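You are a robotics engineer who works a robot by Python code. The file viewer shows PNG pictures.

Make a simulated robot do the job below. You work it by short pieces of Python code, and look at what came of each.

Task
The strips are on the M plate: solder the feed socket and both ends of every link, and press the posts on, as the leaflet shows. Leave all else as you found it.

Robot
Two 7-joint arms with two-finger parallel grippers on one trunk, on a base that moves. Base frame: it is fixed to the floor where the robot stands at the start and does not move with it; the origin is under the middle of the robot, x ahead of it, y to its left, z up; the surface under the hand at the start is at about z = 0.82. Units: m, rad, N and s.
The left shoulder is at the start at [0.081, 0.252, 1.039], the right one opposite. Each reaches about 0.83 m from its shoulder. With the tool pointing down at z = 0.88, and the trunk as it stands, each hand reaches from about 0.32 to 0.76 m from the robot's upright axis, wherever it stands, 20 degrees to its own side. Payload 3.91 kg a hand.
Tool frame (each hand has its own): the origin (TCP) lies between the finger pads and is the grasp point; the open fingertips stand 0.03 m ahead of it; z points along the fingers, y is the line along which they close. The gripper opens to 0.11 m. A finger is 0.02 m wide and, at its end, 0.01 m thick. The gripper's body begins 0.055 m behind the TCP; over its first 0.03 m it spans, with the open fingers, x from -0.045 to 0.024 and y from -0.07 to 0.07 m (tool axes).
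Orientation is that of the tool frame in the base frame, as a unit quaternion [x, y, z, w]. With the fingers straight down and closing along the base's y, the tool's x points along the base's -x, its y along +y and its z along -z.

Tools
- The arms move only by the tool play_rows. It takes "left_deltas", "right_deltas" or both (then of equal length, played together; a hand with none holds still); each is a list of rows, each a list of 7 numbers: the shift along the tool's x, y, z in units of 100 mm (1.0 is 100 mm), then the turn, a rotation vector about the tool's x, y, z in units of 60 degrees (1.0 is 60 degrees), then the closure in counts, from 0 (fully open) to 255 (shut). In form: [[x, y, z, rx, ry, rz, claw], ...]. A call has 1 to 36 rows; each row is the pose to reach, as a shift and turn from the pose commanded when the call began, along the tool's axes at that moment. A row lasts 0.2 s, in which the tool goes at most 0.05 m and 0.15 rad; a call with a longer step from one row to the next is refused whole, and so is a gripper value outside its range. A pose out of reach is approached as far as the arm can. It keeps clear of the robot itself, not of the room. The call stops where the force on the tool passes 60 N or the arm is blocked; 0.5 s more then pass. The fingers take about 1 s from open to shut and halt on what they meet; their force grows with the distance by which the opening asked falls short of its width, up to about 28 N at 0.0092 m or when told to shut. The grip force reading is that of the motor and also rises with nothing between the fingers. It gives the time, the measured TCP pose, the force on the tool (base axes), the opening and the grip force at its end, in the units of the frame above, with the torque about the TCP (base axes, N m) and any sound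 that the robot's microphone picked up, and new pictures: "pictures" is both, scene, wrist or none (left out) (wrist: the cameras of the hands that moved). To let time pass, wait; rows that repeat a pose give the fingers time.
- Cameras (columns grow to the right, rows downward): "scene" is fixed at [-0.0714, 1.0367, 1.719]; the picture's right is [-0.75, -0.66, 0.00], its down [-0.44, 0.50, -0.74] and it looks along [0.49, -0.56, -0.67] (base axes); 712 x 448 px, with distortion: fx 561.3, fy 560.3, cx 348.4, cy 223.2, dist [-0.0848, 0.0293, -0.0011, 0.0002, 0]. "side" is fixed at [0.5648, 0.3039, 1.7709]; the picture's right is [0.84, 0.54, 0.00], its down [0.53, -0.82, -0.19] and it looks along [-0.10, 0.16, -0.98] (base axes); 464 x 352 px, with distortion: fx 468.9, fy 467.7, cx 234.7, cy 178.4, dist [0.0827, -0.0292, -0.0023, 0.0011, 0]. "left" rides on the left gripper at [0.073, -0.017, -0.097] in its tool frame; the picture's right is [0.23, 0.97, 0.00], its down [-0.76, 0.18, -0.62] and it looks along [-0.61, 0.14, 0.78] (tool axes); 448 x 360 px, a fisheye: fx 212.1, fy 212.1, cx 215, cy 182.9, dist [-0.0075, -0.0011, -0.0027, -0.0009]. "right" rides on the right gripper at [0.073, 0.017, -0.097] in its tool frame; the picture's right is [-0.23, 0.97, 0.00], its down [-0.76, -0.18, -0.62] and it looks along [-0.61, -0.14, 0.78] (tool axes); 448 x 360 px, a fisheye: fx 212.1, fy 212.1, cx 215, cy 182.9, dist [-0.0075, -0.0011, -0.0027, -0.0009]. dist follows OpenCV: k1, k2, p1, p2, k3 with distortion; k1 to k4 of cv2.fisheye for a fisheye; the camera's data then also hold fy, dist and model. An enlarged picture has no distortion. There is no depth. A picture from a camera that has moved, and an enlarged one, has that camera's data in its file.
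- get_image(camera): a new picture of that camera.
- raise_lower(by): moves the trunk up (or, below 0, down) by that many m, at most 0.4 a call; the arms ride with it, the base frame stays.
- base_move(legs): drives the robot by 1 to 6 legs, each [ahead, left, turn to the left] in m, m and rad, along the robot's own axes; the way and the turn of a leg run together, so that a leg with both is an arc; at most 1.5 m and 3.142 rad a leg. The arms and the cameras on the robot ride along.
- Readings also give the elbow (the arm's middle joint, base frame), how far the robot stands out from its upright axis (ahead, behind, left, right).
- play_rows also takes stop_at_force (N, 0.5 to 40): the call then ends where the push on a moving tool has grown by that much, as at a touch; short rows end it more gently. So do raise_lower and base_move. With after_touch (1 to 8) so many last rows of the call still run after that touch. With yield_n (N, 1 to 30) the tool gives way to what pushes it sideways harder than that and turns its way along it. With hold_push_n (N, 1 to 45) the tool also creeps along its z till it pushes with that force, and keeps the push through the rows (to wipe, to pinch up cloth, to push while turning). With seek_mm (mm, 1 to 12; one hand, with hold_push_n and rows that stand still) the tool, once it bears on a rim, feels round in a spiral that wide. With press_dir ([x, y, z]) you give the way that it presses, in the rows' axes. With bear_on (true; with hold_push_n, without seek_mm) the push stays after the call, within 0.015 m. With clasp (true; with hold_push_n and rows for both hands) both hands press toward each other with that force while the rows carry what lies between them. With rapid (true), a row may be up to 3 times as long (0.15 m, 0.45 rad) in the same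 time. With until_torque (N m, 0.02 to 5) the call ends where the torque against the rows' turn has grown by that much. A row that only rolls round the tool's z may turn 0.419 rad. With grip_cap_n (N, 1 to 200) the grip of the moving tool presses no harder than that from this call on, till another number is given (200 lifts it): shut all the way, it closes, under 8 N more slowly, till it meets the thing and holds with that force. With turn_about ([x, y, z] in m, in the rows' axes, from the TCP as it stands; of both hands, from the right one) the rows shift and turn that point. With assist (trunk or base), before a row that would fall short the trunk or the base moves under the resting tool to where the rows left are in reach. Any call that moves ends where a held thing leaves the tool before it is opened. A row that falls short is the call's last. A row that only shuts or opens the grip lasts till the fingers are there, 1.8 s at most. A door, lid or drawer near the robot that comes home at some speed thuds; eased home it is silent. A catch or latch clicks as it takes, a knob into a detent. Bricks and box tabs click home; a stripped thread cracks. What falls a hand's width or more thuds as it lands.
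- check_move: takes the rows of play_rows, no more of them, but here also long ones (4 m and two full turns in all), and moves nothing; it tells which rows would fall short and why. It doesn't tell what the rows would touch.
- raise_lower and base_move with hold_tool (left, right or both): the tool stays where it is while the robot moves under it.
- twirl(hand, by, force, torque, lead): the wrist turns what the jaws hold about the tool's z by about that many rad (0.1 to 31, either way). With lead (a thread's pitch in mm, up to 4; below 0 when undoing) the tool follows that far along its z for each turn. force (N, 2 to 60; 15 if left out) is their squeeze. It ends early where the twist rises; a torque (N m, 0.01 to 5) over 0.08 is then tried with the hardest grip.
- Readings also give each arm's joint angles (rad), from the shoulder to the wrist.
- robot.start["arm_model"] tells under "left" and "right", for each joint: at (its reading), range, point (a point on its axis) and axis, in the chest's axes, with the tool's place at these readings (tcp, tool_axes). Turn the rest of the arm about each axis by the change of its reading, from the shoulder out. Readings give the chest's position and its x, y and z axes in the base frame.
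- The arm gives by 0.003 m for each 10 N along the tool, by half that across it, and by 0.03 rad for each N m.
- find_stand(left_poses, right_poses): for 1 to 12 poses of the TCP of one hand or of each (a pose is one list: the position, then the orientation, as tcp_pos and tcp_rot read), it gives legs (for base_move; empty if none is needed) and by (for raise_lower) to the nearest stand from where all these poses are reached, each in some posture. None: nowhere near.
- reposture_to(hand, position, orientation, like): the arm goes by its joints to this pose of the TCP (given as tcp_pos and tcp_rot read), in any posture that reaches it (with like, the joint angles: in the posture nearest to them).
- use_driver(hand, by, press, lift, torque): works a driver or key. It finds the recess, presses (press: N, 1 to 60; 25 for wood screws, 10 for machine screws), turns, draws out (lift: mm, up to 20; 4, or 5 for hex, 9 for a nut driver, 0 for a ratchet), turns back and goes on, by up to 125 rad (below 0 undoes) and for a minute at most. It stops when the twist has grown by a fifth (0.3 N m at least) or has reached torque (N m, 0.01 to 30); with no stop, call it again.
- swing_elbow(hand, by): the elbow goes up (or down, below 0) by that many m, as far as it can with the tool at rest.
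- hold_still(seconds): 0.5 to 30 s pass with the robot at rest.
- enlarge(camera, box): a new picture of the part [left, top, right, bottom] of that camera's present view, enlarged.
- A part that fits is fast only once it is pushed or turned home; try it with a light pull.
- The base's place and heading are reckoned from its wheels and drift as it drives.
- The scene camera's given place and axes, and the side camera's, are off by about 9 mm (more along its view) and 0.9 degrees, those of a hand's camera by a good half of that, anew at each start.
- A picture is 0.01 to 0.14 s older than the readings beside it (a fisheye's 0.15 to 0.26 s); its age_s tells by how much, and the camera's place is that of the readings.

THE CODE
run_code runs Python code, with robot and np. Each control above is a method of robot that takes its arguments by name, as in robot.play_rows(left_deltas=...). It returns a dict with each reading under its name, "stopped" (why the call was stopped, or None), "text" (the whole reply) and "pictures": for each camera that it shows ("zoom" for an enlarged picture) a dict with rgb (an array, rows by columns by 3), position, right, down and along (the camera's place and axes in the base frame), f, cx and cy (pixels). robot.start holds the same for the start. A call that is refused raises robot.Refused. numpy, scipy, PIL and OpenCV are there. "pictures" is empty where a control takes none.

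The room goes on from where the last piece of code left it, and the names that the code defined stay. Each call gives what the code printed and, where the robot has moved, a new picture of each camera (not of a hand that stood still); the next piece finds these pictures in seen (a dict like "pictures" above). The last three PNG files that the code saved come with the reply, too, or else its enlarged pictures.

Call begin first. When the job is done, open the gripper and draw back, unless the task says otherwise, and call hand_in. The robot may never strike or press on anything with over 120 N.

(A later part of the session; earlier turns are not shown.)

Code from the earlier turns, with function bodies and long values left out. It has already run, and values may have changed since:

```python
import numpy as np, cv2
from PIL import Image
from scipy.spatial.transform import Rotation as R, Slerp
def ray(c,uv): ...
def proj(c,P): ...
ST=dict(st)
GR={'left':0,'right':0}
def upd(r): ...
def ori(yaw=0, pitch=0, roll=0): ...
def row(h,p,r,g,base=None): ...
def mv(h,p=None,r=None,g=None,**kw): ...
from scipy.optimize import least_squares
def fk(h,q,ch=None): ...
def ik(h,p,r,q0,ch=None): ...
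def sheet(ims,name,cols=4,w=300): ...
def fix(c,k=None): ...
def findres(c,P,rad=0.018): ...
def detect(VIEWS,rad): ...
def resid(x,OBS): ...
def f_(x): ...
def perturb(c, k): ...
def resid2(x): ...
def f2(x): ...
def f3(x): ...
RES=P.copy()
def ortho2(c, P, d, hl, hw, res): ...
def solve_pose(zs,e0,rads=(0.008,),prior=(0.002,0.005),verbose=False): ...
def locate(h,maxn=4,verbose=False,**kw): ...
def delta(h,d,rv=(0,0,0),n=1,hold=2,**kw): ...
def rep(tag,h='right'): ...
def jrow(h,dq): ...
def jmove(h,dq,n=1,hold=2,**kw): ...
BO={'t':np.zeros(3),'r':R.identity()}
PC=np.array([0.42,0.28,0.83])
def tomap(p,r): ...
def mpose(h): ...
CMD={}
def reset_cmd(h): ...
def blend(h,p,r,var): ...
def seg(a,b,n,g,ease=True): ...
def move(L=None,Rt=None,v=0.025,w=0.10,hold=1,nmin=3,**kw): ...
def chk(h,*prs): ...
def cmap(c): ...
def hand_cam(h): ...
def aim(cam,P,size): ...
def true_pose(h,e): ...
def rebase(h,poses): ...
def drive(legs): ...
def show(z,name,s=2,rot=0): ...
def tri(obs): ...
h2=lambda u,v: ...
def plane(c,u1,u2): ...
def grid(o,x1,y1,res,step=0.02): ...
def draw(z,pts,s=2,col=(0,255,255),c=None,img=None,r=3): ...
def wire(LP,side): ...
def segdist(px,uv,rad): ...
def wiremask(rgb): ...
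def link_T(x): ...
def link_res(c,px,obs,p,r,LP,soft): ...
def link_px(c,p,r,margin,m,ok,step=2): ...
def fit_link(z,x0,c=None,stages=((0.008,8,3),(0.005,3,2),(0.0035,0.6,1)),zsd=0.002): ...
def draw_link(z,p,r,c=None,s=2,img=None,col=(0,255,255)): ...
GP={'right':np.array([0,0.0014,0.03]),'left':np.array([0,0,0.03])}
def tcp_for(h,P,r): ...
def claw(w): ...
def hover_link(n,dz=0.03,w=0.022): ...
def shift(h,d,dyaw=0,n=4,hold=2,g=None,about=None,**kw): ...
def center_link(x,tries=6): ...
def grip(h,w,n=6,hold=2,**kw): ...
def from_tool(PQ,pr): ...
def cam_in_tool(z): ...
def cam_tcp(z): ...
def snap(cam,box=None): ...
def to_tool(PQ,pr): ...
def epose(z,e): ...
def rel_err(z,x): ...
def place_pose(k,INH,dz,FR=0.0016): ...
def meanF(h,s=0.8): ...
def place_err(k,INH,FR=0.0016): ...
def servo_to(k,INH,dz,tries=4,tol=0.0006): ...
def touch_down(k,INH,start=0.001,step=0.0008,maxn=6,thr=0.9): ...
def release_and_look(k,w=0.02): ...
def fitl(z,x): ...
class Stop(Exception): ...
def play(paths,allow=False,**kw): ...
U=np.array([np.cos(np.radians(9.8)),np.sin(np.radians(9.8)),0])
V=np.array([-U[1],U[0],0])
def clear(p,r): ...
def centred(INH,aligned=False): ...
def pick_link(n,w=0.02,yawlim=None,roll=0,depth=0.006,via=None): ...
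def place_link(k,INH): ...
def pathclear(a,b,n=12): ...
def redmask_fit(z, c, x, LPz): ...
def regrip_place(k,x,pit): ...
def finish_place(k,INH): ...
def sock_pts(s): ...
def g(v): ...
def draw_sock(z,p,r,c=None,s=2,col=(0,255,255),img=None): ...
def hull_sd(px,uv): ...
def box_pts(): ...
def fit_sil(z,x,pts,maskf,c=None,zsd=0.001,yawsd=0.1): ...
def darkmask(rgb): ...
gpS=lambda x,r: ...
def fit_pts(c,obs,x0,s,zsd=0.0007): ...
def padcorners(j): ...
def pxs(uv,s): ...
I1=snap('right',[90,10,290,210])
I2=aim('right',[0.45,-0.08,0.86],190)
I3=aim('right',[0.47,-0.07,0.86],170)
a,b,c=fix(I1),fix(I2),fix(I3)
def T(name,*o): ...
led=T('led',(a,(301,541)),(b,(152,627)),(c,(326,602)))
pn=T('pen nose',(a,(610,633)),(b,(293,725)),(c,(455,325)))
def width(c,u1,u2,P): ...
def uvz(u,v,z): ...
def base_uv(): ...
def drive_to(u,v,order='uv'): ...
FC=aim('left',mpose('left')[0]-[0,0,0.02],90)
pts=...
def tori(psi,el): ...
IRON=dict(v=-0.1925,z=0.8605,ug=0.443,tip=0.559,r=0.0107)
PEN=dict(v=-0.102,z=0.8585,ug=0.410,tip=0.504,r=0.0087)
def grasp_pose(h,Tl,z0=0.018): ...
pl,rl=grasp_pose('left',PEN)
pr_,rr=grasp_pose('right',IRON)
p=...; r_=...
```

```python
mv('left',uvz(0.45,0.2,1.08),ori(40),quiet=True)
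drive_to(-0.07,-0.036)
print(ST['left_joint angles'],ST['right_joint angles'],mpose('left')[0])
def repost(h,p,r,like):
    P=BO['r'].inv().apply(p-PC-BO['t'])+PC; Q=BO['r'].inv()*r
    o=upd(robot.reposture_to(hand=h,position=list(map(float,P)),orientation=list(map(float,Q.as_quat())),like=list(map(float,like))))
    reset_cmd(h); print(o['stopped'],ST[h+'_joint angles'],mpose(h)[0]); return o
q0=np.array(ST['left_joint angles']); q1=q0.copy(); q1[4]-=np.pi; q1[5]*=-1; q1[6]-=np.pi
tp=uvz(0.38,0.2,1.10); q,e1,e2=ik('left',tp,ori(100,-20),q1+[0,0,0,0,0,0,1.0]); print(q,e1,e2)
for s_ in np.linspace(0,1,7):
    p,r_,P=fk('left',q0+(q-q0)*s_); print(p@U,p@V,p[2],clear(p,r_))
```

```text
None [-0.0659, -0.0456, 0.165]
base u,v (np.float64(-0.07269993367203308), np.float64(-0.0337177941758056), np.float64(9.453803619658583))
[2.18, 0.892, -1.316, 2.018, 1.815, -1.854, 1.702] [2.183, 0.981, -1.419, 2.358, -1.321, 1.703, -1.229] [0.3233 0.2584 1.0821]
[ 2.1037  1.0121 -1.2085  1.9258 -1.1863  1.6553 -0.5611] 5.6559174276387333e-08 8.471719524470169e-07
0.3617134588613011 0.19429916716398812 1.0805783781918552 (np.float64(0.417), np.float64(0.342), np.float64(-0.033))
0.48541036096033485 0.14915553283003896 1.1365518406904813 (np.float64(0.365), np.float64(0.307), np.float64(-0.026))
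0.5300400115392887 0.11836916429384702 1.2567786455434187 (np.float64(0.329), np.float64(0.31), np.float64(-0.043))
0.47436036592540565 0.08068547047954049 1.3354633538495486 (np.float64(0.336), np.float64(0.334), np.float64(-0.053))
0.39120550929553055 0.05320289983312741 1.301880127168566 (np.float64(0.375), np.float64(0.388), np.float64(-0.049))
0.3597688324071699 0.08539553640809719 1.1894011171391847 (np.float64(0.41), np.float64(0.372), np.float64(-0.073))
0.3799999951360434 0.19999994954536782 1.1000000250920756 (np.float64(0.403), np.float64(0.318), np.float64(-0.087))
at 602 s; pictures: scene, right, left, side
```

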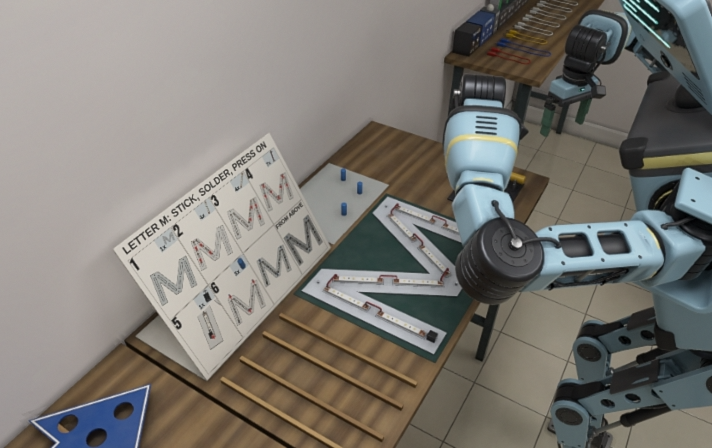

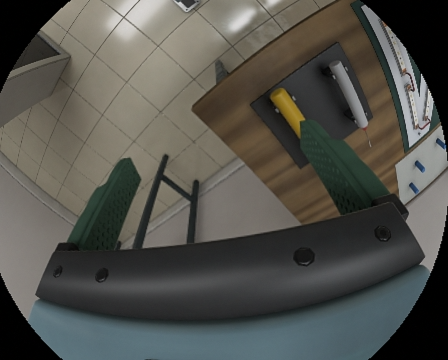

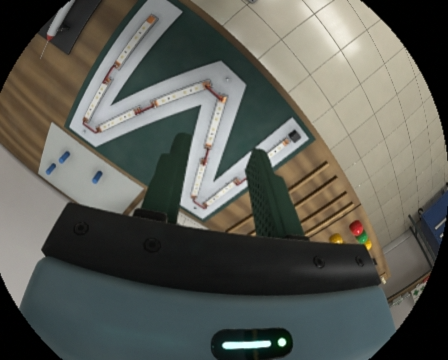

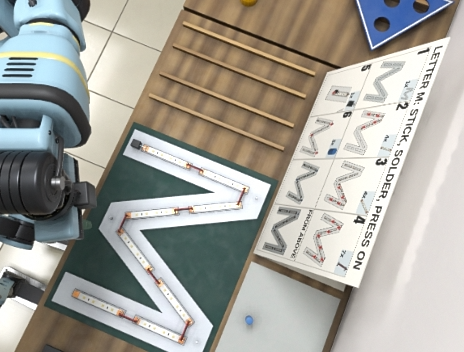

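```python
try: repost('left',tp,ori(100,-20),q)
except robot.Refused as ex:
    print('refused',ex)
    qm=q0+(q-q0)*0.62; p,r_,_=fk('left',qm); repost('left',*tomap(p,r_),qm)
    repost('left',tp,ori(100,-20),q)
print(chk('left',(uvz(0.42,0.05,1.0),ori(189.8,-30)),(pl+[0,0,0.08],rl),(pl,rl)))
print(chk('right',(uvz(0.42,-0.28,1.0),ori(-100)),(uvz(0.44,-0.25,0.97),ori(-170.2,-30)),(pr_+[0,0,0.08],rr),(pr_,rr)))
```

```text
None [2.079, 0.993, -1.175, 1.93, -1.197, 1.67, -0.548] [0.3395 0.262  1.1007]
every row is in reach
every row is in reach
at 607 s; pictures: scene, left, side
```

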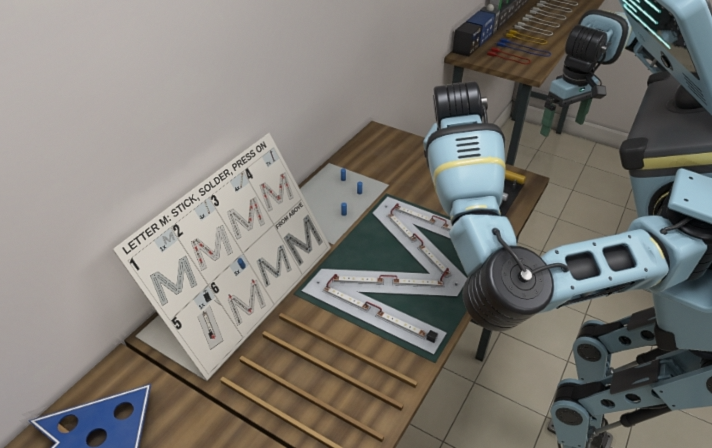

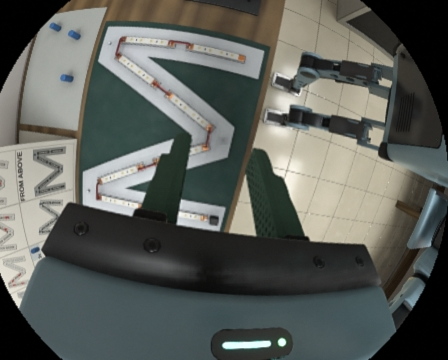

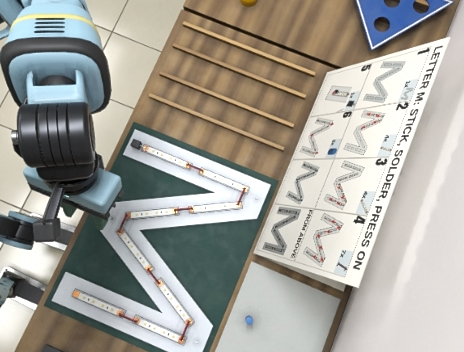

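```python
mv('right',uvz(0.38,-0.38,1.05),ori(-60),quiet=True)
rebase('left',[(uvz(0.42,0.22,0.98),ori(100,-15)),(uvz(0.42,0.18,0.96),ori(140,-15))])
mv('left',uvz(0.42,0.05,1.0),ori(189.8,-30),claw(0.036),quiet=True)
mv('left',pl+[0,0,0.08],rl,quiet=True); mv('left',pl+[0,0,0.035],rl,v=0.008,hold=3)
def tool_ortho(z,Tl,u0,u1,c=None,res=0.0001,hw=0.022):
    c=c or fix(z); o=ortho2(c,uvz((u0+u1)/2,Tl['v'],Tl['z']),U,(u1-u0)/2,hw,res).copy(); n=o.shape[1]//2
    for dv in(-Tl['r'],0,Tl['r']): o[::5,int(round(n-dv/res))]=[0,255,255]
    for u in np.arange(np.ceil(u0*100)/100,u1,0.01):
        r_=int(round((u1-u)/res))
        if r_<o.shape[0]: o[r_,:25]=[255,255,0]; cv2.putText(o,'%.2f'%u,(0,r_-2),0,0.4,(255,255,0),1)
    return o
z=aim('left',uvz(0.44,PEN['v'],PEN['z']),170)
Image.fromarray(tool_ortho(z,PEN,0.37,0.515,res=0.00016)).save('a.png')
```

```text
pnp n 6 rms 0.014 e [-0.25 -2.03  0.77  4.75  3.52  1.1 ] sd [0.52 0.6  0.12 3.94 3.5  0.22]
pnp n 8 rms 0.012 e [-0.08 -0.85  0.05  2.34 -1.11  0.77] sd [0.14 0.07 0.05 0.38 1.07 0.1 ]
BO [-0.7212  4.2552  0.2609] 6.603497467040347
left t 620.0 p [ 0.4093 -0.0314  0.9068] err [0.4 1.6 0.5] 0.3 F [0.1, -0.7, 0.8] T [-0.04, -0.03, 0.0] open 0.0359 gf 0.0
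at 620 s; pictures: scene, right, left, side, a.png
```

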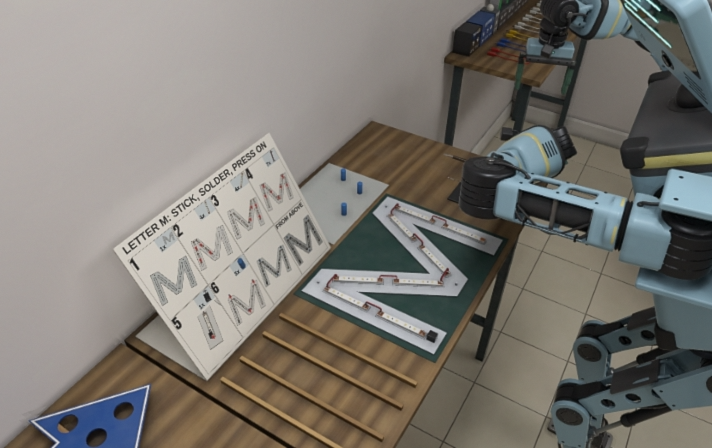

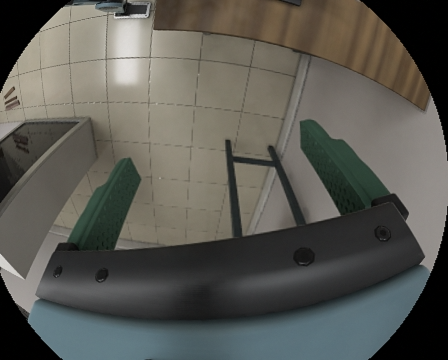

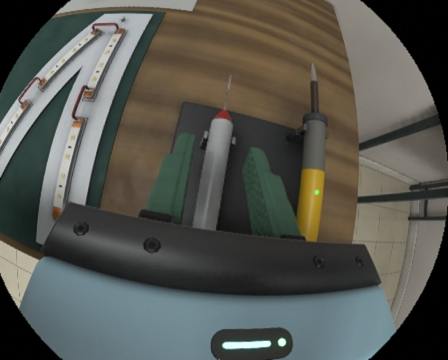

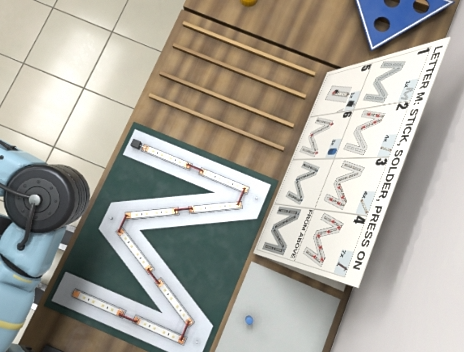

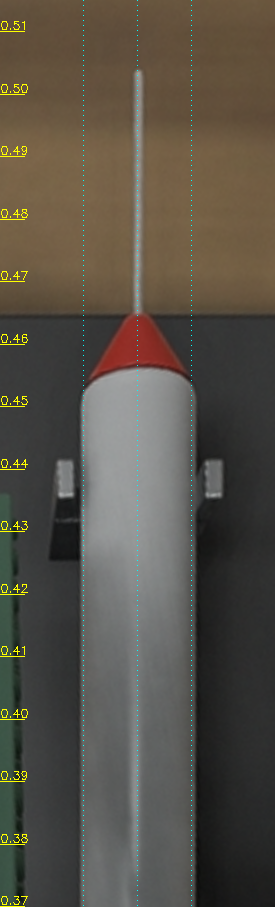

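```python
print(ST['left_elbow'])
PEN['r']=0.009; PEN['v']=-0.1022
pl,rl=grasp_pose('left',PEN); blend('left',*z['tcp'],0.4)
mv('left',pl+[0,0,0.012],rl,v=0.004,quiet=True,stop_at_force=6); mv('left',pl,rl,v=0.0015,hold=3)
z=aim('left',uvz(0.45,PEN['v'],PEN['z']),170); print('tool err',rl.inv().apply(pl-z['tcp'][0])*1e3,(z['tcp'][1]*rl.inv()).as_rotvec()*1e3)
Image.fromarray(tool_ortho(z,PEN,0.39,0.515,res=0.00016)).save('a.png')
```

```text
[0.2858, 0.2447, 1.0971]
left t 624.1 p [ 0.4107 -0.0326  0.8713] err [1.8 0.6 0. ] 0.4 F [-0.1, -0.1, 0.0] T [-0.03, 0.02, 0.0] open 0.0359 gf 0.1
tool err [-0.0559  1.7045  1.0234] [ 0.3048 -1.9736 -5.9245]
at 624 s; pictures: scene, left, side, a.png
```

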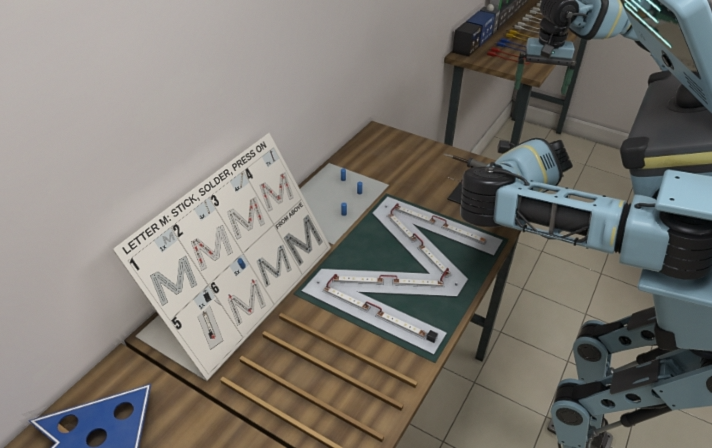

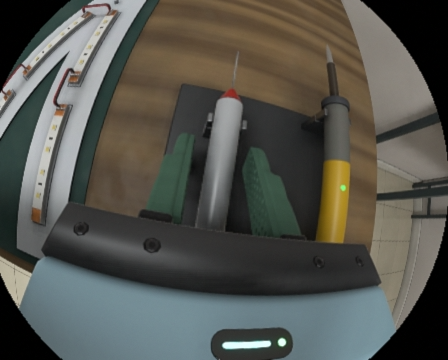

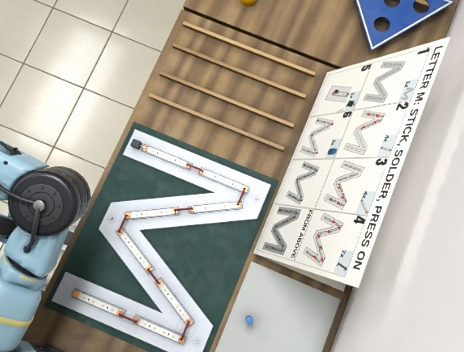

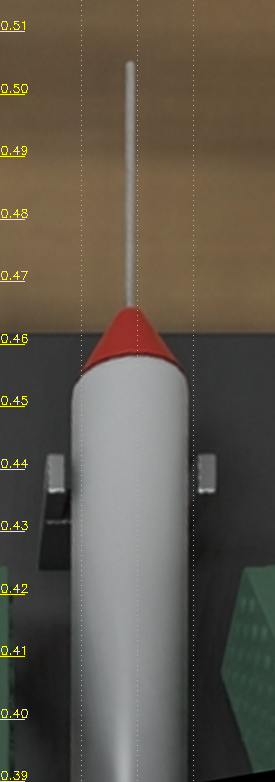

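```python
PENREF=z; PEN['vseen']=-0.1009
grip('left',0.0,n=7,hold=3)
zc=aim('left',uvz(0.45,PEN['v'],PEN['z']),170); PENREF2=zc; PENCMD=CMD['left']
mv('left',CMD['left'][0]+[0,0,0.02],v=0.003,hold=2); mv('left',CMD['left'][0]+[0,0,0.07],v=0.012,hold=2)
zl=aim('left',from_tool(mpose('left'),to_tool(zc['tcp'],(uvz(0.45,PEN['v'],PEN['z']),R.identity())))[0],170)
sheet([zc['rgb'],zl['rgb']],'a.png',2,448)
mv('left',uvz(0.40,0.12,1.02),tori(-30,15),quiet=True)
mv('right',uvz(0.42,-0.28,1.0),ori(-100),claw(0.04),quiet=True); mv('right',uvz(0.44,-0.25,0.97),ori(-170.2,-30),quiet=True)
mv('right',pr_+[0,0,0.08],rr,quiet=True); mv('right',pr_+[0,0,0.035],rr,v=0.008,hold=3)
z=aim('right',uvz(0.48,IRON['v'],IRON['z']),170)
Image.fromarray(tool_ortho(z,IRON,0.40,0.57,res=0.0002)).save('b.png')
```

```text
left t 627.3 p [ 0.411  -0.0323  0.8715] err [2.1 0.9 0.2] 0.3 F [-0.6, -0.1, 0.5] T [0.02, -0.03, 0.01] open 0.017 gf 28.3
left t 629.2 p [ 0.4105 -0.0328  0.8924] err [1.6 0.4 1.1] 0.3 F [0.4, 1.0, 0.1] T [0.02, 0.02, 0.01] open 0.017 gf 28.1
left t 630.9 p [ 0.4091 -0.0335  0.9613] err [ 0.2 -0.3  0. ] 0.3 F [-0.3, -1.1, -1.0] T [0.0, 0.03, 0.03] open 0.017 gf 28.2
right t 641.7 p [ 0.4563 -0.116   0.9079] err [0.4 0.3 0.4] 0.2 F [0.4, -0.1, 0.0] T [0.01, 0.0, 0.04] open 0.0404 gf 0.0
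at 642 s; pictures: scene, right, left, side, a.png, b.png
```

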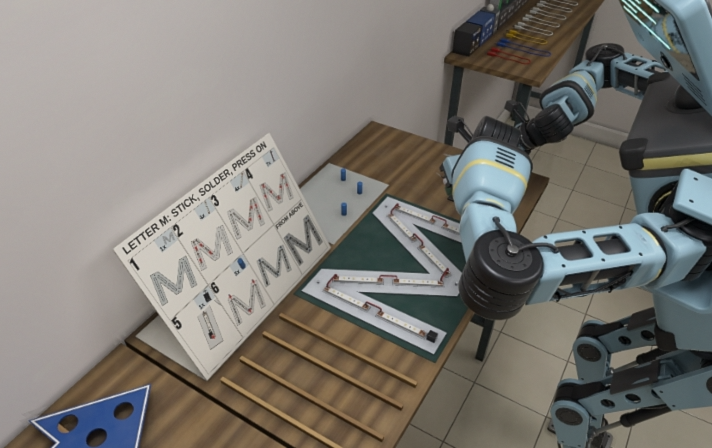

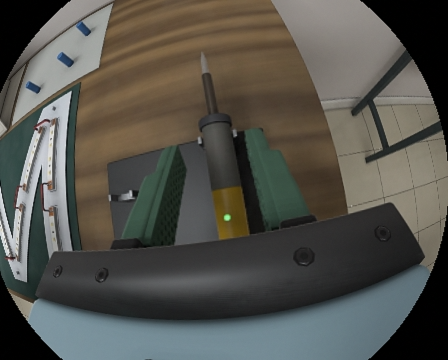

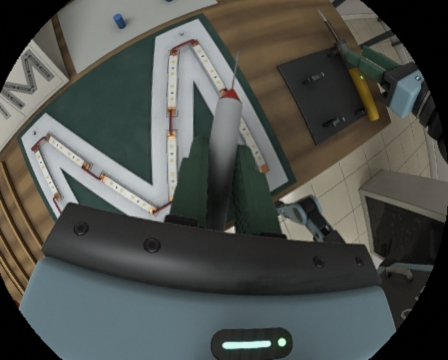

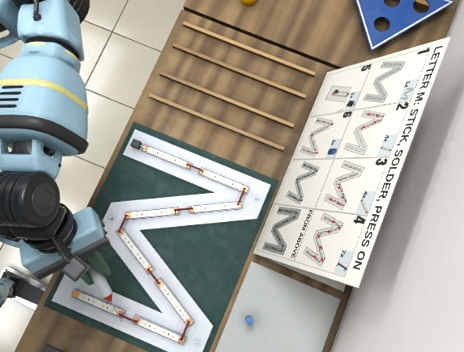

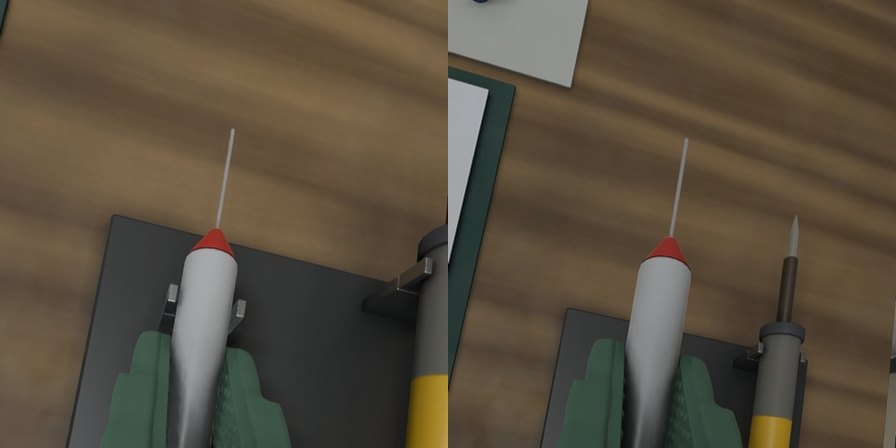

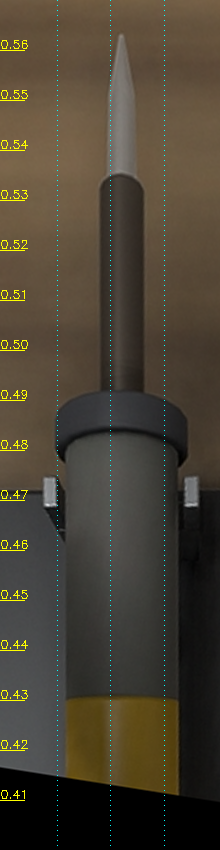

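```python
IRON.update(v=-0.1949,ug=0.445,r=0.011)
pr_,rr=grasp_pose('right',IRON,z0=0.017); blend('right',*z['tcp'],0.3)
mv('right',pr_+[0,0,0.012],rr,v=0.004,quiet=True,stop_at_force=6); mv('right',pr_,rr,v=0.0015,hold=3)
z=aim('right',uvz(0.49,IRON['v'],IRON['z']),150); print('tool err',rr.inv().apply(pr_-z['tcp'][0])*1e3,(z['tcp'][1]*rr.inv()).as_rotvec()*1e3)
Image.fromarray(tool_ortho(z,IRON,0.42,0.57,res=0.0002)).save('b.png')
```

```text
right t 646.0 p [ 0.4582 -0.1174  0.8711] err [-0.8  0.8 -0.7] 0.2 F [0.3, -0.8, 0.3] T [-0.02, 0.04, 0.02] open 0.0404 gf 0.0
tool err [-0.2876  0.4641 -0.5918] [ 2.8261 -0.2225 -0.5958]
at 646 s; pictures: scene, right, side, b.png
```

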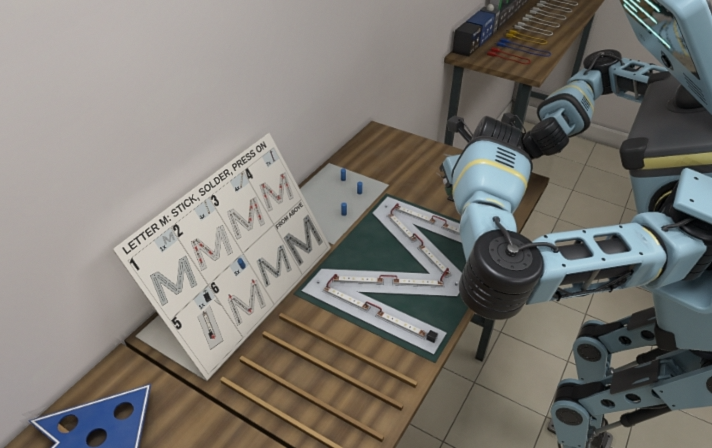

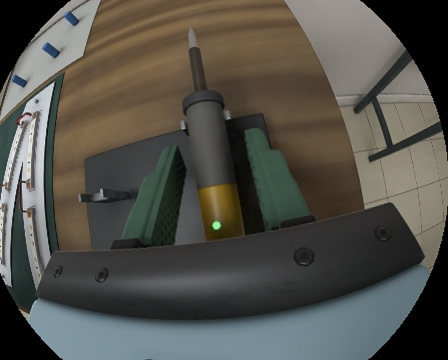

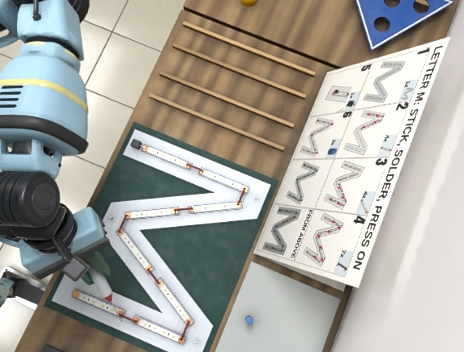

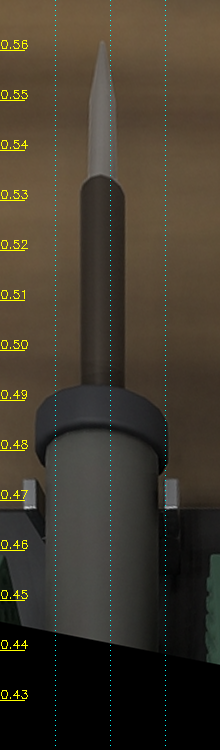

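```python
shift('right',0.0012*V,n=4)
IRONREF=aim('right',uvz(0.49,IRON['v'],IRON['z']),150)
grip('right',0.0,n=7,hold=3)
IRONREF2=aim('right',uvz(0.49,IRON['v'],IRON['z']),150); IRONCMD=CMD['right']
mv('right',CMD['right'][0]+[0,0,0.02],v=0.003,hold=2); mv('right',CMD['right'][0]+[0,0,0.07],v=0.012,hold=2)
def tipbox(h,tipt,size=60): return aim(h,from_tool(mpose(h),(np.array(tipt),R.identity()))[0],size)
TIP={'right':to_tool(IRONREF2['tcp'],(uvz(0.562,-0.1932,0.8605),R.identity()))[0],'left':to_tool(PENREF2['tcp'],(uvz(0.505,-0.1009,0.8585),R.identity()))[0]}
print(TIP)
def tipw(z,h=None): return z['tcp'][0]+z['tcp'][1].apply(TIP[h or z['cam']])
ims=[]
for h in('right','left'):
    z=tipbox(h,TIP[h]); ims.append(draw(z,[tipw(z)]))
ims.append(draw(IRONREF2,[tipw(IRONREF2)]))
sheet(ims,'a.png',3,448)
```

```text
right t 650.3 p [ 0.4575 -0.1158  0.8717] err [-1.3  1.2 -0.1] 0.3 F [-0.6, 0.1, 0.0] T [0.01, -0.01, -0.02] open 0.0212 gf 27.5
right t 652.2 p [ 0.4578 -0.1158  0.8902] err [-1.   1.2 -1.6] 0.3 F [0.0, 0.2, -1.0] T [-0.01, -0.02, 0.01] open 0.0212 gf 27.6
right t 653.9 p [ 0.4569 -0.1171  0.9615] err [-1.9 -0.1 -0.3] 0.1 F [0.6, 0.5, -1.5] T [0.0, -0.01, -0.01] open 0.0212 gf 27.6
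{'right': array([ 0.0819, -0.0004,  0.0988]), 'left': array([ 0.0675, -0.0031,  0.0843])}
at 654 s; pictures: scene, right, side, a.png
```

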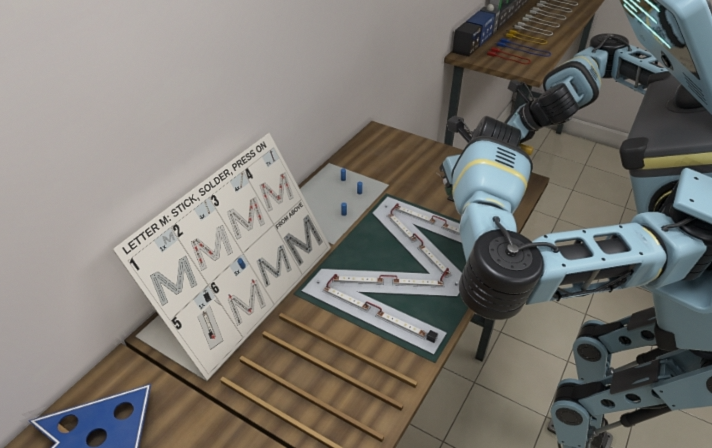

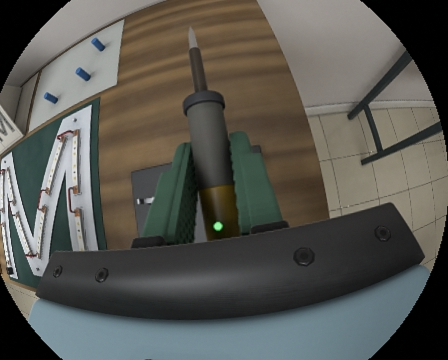

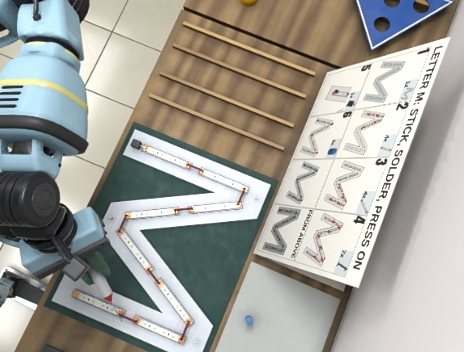

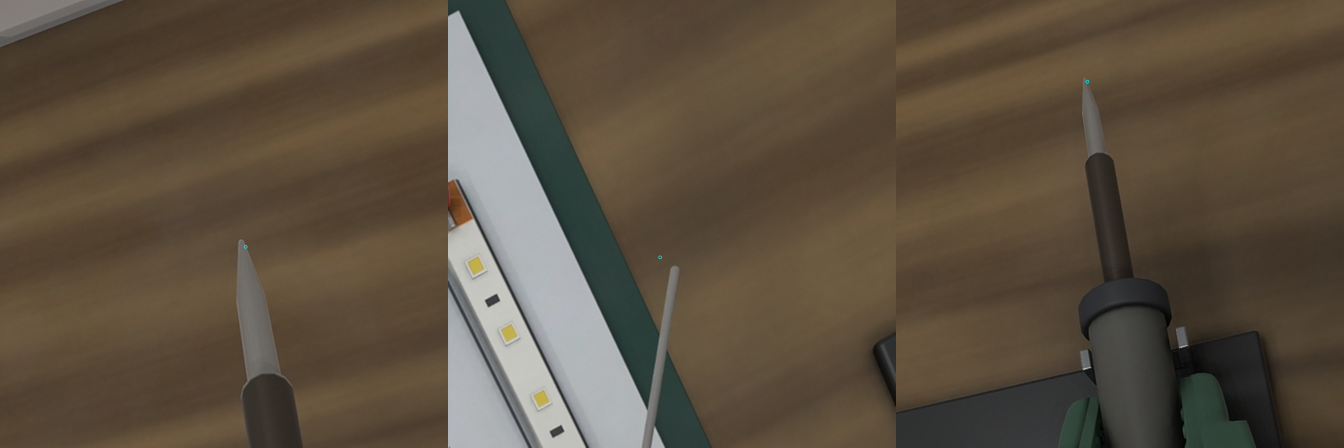

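```python
def tip_pose(h,P,psi,el):
    r=tori(psi,el); return np.array(P,float)-r.apply(TIP[h]),r
mv('left',*tip_pose('left',uvz(0.40,0.06,0.98),-80,30),quiet=True)
mv('right',uvz(0.40,-0.22,1.0),tori(40,15),quiet=True)
mv('right',*tip_pose('right',uvz(0.40,-0.12,0.98),100,30),quiet=True)
print(ST['left_joint angles'],ST['right_joint angles'],ST['left_elbow'],ST['right_elbow'])
drive_to(-0.01,0.198)
def collect(h,maxn=5):
    c=fix(hand_cam(h)); out=[]
    cen=(RES[0::2]+RES[1::2])/2
    uv=proj(c,cen); d=np.linalg.norm(cen-c['position'],axis=1)
    ok=[i for i in np.argsort(d) if 60<uv[i,0]<390 and 0<uv[i,1]<215 and d[i]<0.40 and not(160<uv[i,0]<275 and uv[i,1]>140)]
    for i in ok[:maxn]:
        z=aim(h,cen[i],np.clip(0.10/d[i]*212,60,120)); z['strip']=int(i); out.append(z)
    return out
def rebase2(poses):
    Es=[]
    for PL,PR in poses:
        move(L=PL,Rt=PR,quiet=True,hold=2)
        for h in('left','right'):
            zs=collect(h,5); e,n,rms=solve_pose(zs,np.zeros(6),rads=(0.017,0.008),prior=(0.01,0.01),verbose=True)
            if n>=4 and rms<0.2:
                p0,r0=zs[0]['tcp']; pt,rt=epose(zs[0],e); Es.append((BO['r'].inv().apply(p0-PC-BO['t'])+PC,BO['r'].inv()*r0,pt,rt))
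    yaw=np.mean([(rt*r0.inv()).as_rotvec()[2] for p0,r0,pt,rt in Es]); BO['r']=R.from_rotvec([0,0,yaw])
    BO['t']=np.mean([pt-PC-BO['r'].apply(p0-PC) for p0,r0,pt,rt in Es],0); print('BO',BO['t']*1e3,yaw*1e3)
    for k in('left','right'): reset_cmd(k)
rebase2([(tip_pose('left',uvz(0.46,0.24,0.92),-80,30),tip_pose('right',uvz(0.46,0.155,0.92),100,30)),(tip_pose('left',uvz(0.48,0.23,0.89),-80,30),tip_pose('right',uvz(0.48,0.165,0.89),100,30))])
```

```text
[2.211, 0.862, -1.492, 1.93, -1.276, 1.492, -0.476] [2.18, 0.862, -1.429, 1.906, -1.274, 1.543, -0.49] [0.1513, 0.4814, 1.1739] [0.3118, -0.4756, 1.1728]
None [-0.04, 0.1885, 0.167]
base u,v (np.float64(-0.0073318253465424685), np.float64(0.19255776883077919), np.float64(9.568395178684748))
pnp n 8 rms 0.027 e [-1.33  1.08 -0.08  2.26 -0.39  2.69] sd [0.26 0.12 0.09 0.69 1.6  0.15]
pnp n 8 rms 0.013 e [-1.97  2.16  0.25 -0.87  1.14  0.74] sd [0.2  0.12 0.08 0.71 1.11 0.15]
pnp n 6 rms 0.013 e [-1.41  3.2  -1.24  1.15 -1.96  1.36] sd [0.21 0.11 0.11 0.82 1.54 0.19]
pnp n 8 rms 0.03 e [-1.35  1.41  1.69 -2.66  2.65 -1.14] sd [0.15 0.07 0.09 0.41 1.03 0.17]
BO [-2.2524  6.2084  0.4181] 7.516728883687812
at 667 s; pictures: scene, right, left, side, 1328_zoom.png, 1329_zoom.png, 1330_zoom.png
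```

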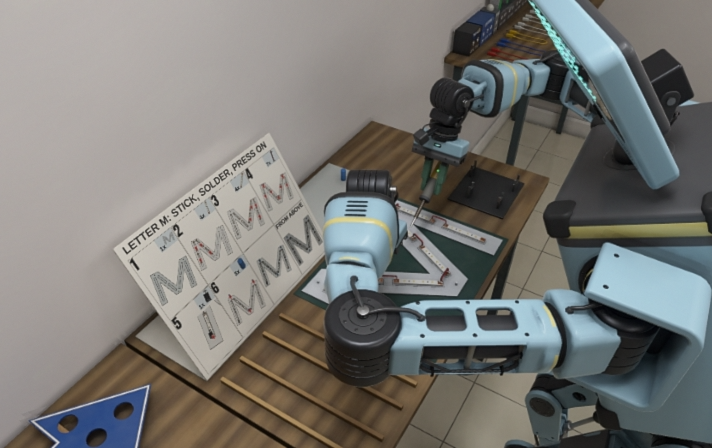

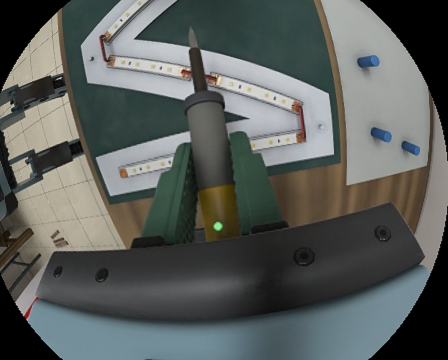

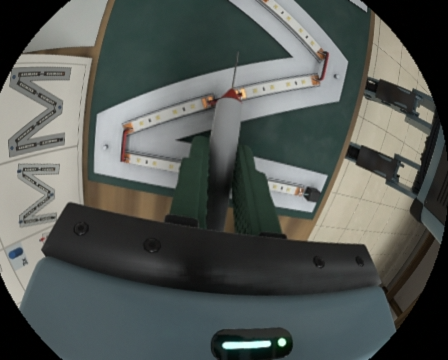

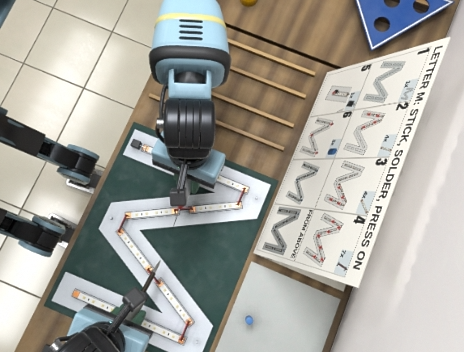

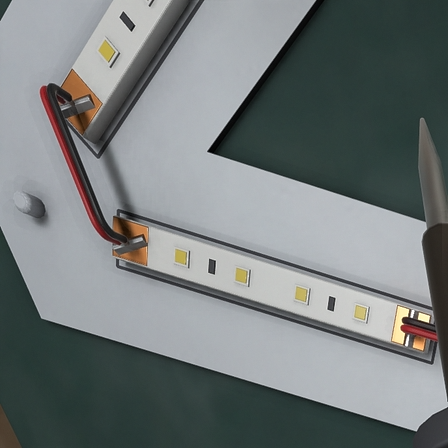

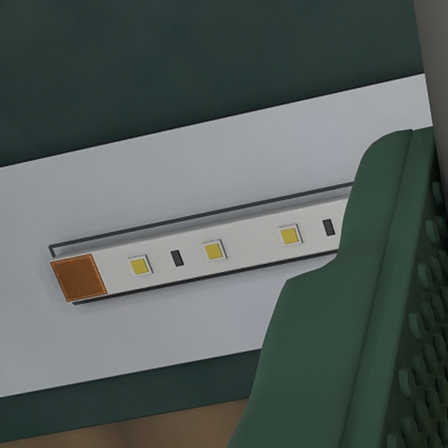

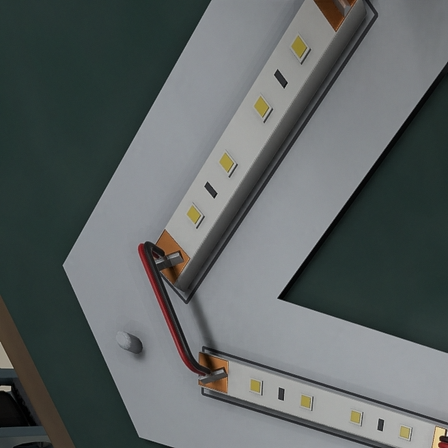

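```python
def chk2(*pairs):
    return robot.check_move(left_deltas=[row('left',*a,GR['left'],base=CMD['left']) for a,b in pairs],right_deltas=[row('right',*b,GR['right'],base=CMD['right']) for a,b in pairs])['text']
def camgap(PL,PR):
    a=PL[0]+PL[1].apply([0.08,-0.019,-0.107]); b=PR[0]+PR[1].apply([0.08,0.019,-0.107]); return np.linalg.norm(a-b)
PL=tip_pose('left',uvz(0.50,0.207,0.865),-80,30); PR=tip_pose('right',uvz(0.50,0.193,0.865),100,30)
print(chk2((PL,PR)),camgap(PL,PR))
move(L=PL,Rt=PR,v=0.005,hold=3)
Z={}
mid=uvz(0.50,0.2,0.865)
for h in('left','right'):
    e,zs=locate(h,5,verbose=True); z=aim(h,mid,60); Z[h]=(z,e)
zsd=aim('side',mid,58); zsc=aim('scene',mid,60)
tw={h:epose(*Z[h])[0]+epose(*Z[h])[1].apply(TIP[h]) for h in Z}
ims=[draw(Z[h][0],list(tw.values()),c=perturb(fix(Z[h][0]),Z[h][1])) for h in Z]
Image.fromarray(ims[0]).save('a.png'); Image.fromarray(ims[1]).save('b.png')
Image.fromarray(np.hstack([draw(zsd,list(tw.values()),s=2)[:700,200:720],draw(zsc,list(tw.values()),s=2)[100:800,450:970]])).save('c.png')
```

```text
every row is in reach 0.10708893337782856
left t 669.4 p [0.4365 0.3753 0.9277] err [-2.8  1.  -1.3] 0.2 F [0.2, 0.7, -0.1] T [0.01, -0.04, -0.03] open 0.017 gf 28.3
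right t 669.4 p [0.4771 0.1726 0.9391] err [-1.3  0.3 -0.1] 0.5 F [-0.1, -0.9, -0.8] T [0.06, 0.01, 0.01] open 0.0212 gf 27.4
pnp n 4 rms 0.006 e [-0.27  0.54  0.55  0.52 -1.33  0.37] sd [0.27 0.3  0.4  2.56 1.79 1.11]
pnp n 8 rms 0.182 e [-1.24  0.57 -0.67  0.62  1.29 -0.7 ] sd [0.13 0.06 0.12 0.44 1.11 0.19]
at 669 s; pictures: scene, right, left, side, a.png, b.png, c.png
```

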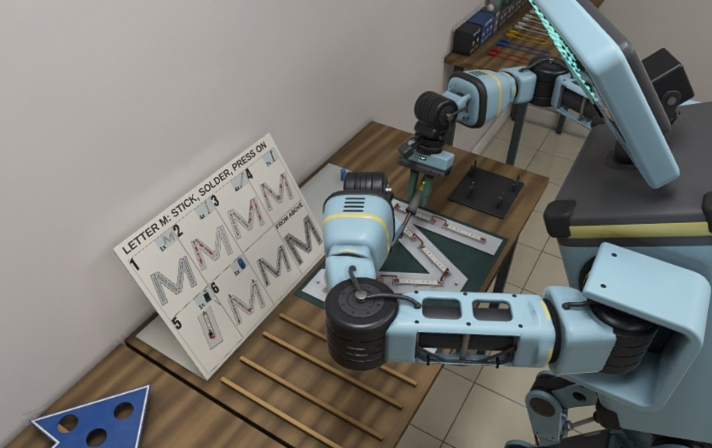

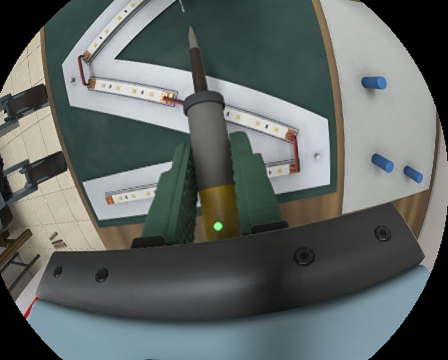

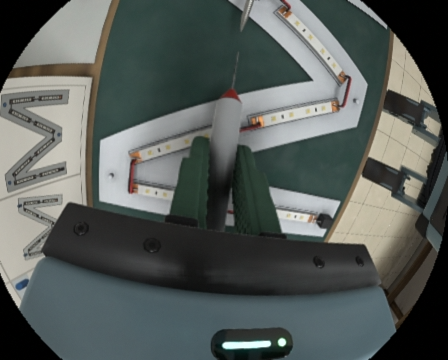

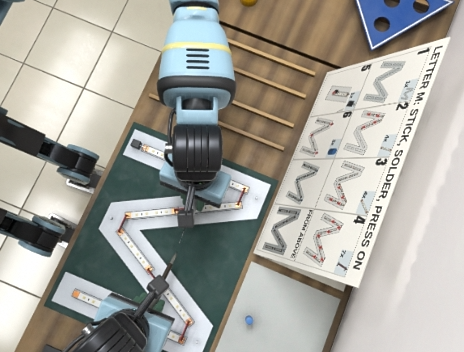

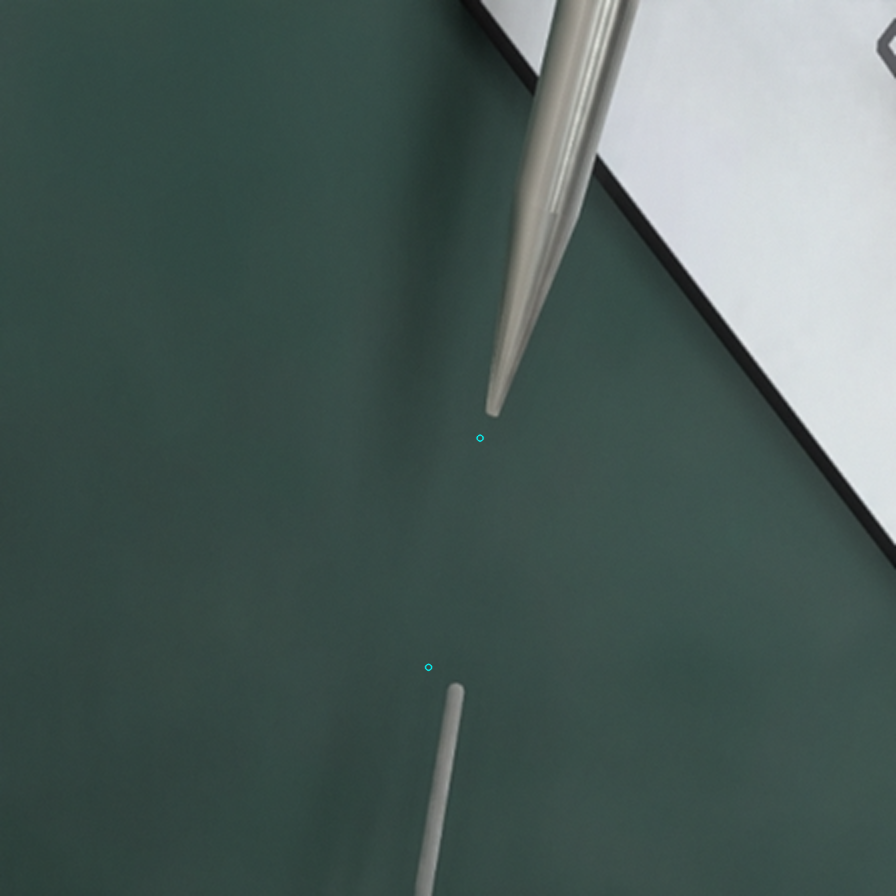

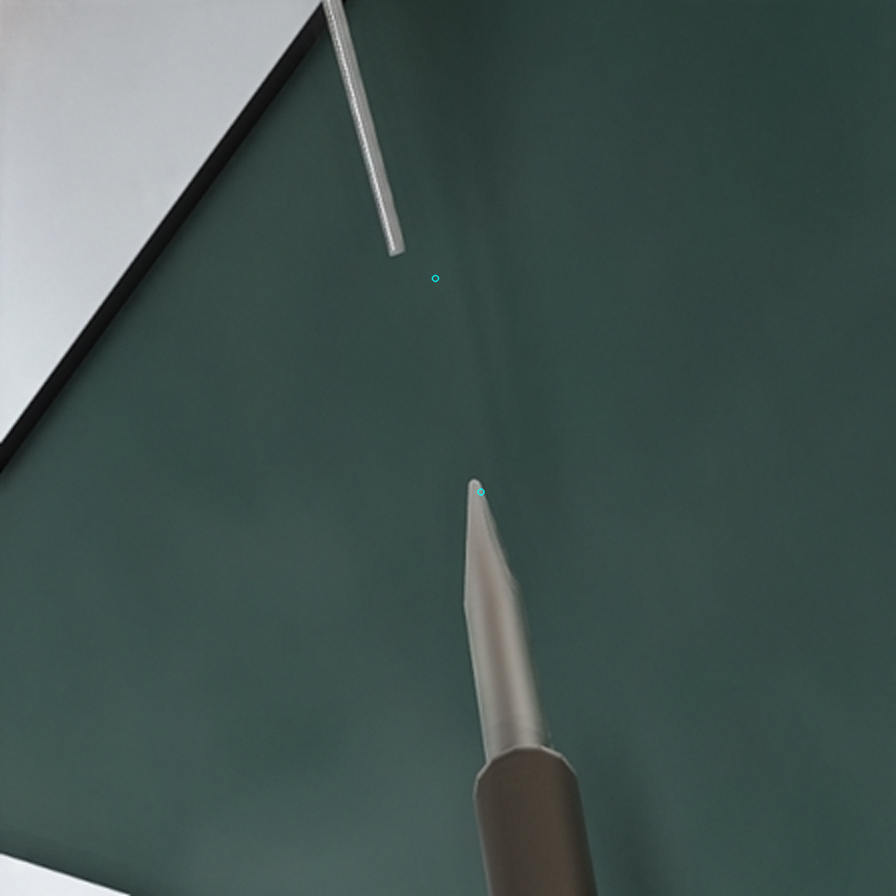

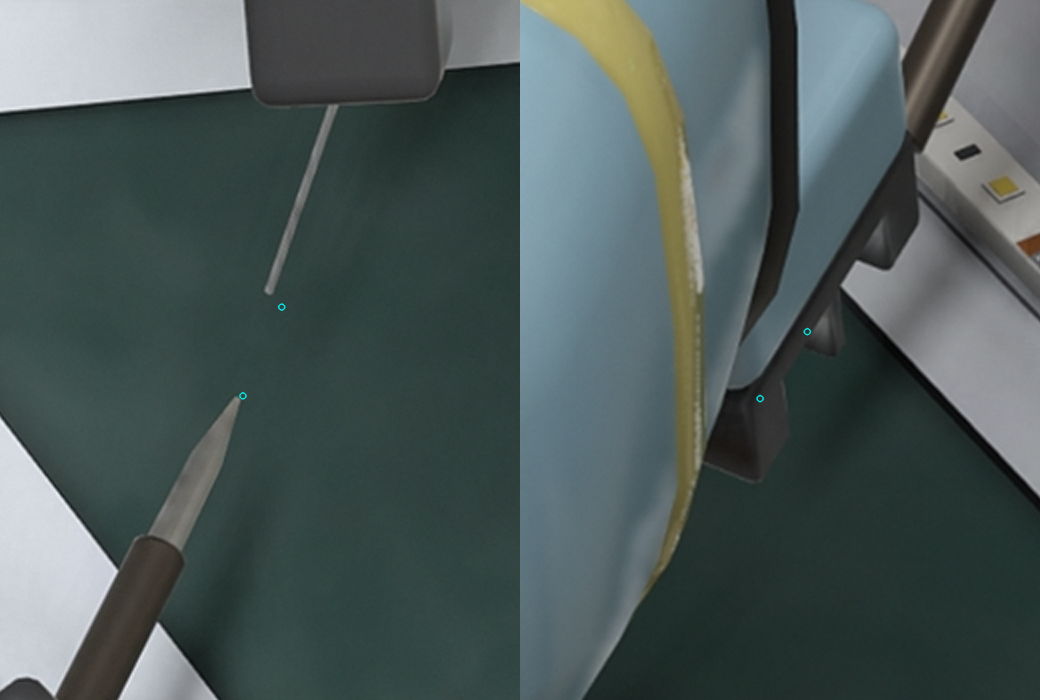

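```python
def solve_pose(zs,e0,rads=(0.008,),prior=(0.002,0.004),verbose=False):
    e=e0.copy()
    for rad in rads:
        obs=[]
        for z in zs:
            c=perturb(fix(z),e); uv=proj(c,RES); H,W=z['rgb'].shape[:2]
            for j in range(16):
                if 12<uv[j,0]<W-12 and 12<uv[j,1]<H-12 and np.dot(RES[j]-c['position'],c['along'])>0.03:
                    Q=findres(c,RES[j],rad)
                    if Q is not None: obs.append((fix(z),j,proj(c,Q)))
        def g(k):
            o=[]
            for c,j,uv in obs:
                c=perturb(c,k); o.append((proj(c,RES[j])-uv)/c['f']*np.dot(RES[j]-c['position'],c['along'])*1e3/0.04)
            return np.r_[np.array(o).ravel(),(k-e0)/np.array([prior[0]]*3+[prior[1]]*3)]
        while True:
            s_=least_squares(g,e,loss='soft_l1',f_scale=1.5,x_scale=0.001); e=s_.x
            rr_=np.linalg.norm(s_.fun[:-6].reshape(-1,2),axis=1)
            if len(obs)>3 and rr_.max()>4: obs.pop(int(rr_.argmax()))
            else: break
    cov=np.linalg.inv(s_.jac.T@s_.jac); n=len({j for _,j,_ in obs}); rms=np.sqrt(np.mean(s_.fun[:-6]**2))*0.04 if obs else 9
    if verbose: print('pnp n',n,'rms',round(rms,3),'e',(e*1e3).round(2),'sd',(np.sqrt(np.diag(cov))*1e3).round(2))
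    return e,n,rms
e,zs=locate('right',5,verbose=True); Z['right']=(Z['right'][0],e)
cl,cr,cs=perturb(fix(Z['left'][0]),Z['left'][1]),perturb(fix(Z['right'][0]),Z['right'][1]),fix(zsd)
for h,(a,b,s_) in{'right':((492,414),(474,483),(438,398)),'left':((456,690),(396,252),(469,292))}.items():
    P,er=tri([(cl,h2(*a)),(cr,h2(*b)),(cs,h2(*s_))]); P2,er2=tri([(cl,h2(*a)),(cr,h2(*b))]); print(h,P,er,P2,er2)
    own,uv=(cr,b) if h=='right' else (cl,a); d=ray(own,h2(*uv))[0]; P=own['position']+d*((P-own['position'])@d)
    t=to_tool(epose(*Z[h]),(P,R.identity()))[0]; print(t,TIP[h]); TIP[h]=t
```

```text
pnp n 7 rms 0.01 e [-1.31  0.56 -0.68  0.71  0.94 -0.82] sd [0.12 0.06 0.11 0.39 1.04 0.18]
right [0.4589 0.2752 0.8687] [0.09, 0.04, 0.08] [0.4589 0.2752 0.8687] [0.06, 0.06]
[ 0.0822 -0.0005  0.0955] [ 0.0819 -0.0004  0.0988]
left [0.4535 0.2916 0.8658] [0.05, 0.06, 0.09] [0.4534 0.2917 0.8658] [0.03, 0.03]
[ 0.0666 -0.0006  0.0821] [ 0.0675 -0.0031  0.0843]
at 669 s; pictures: 1346_zoom.png, 1347_zoom.png, 1348_zoom.png
```

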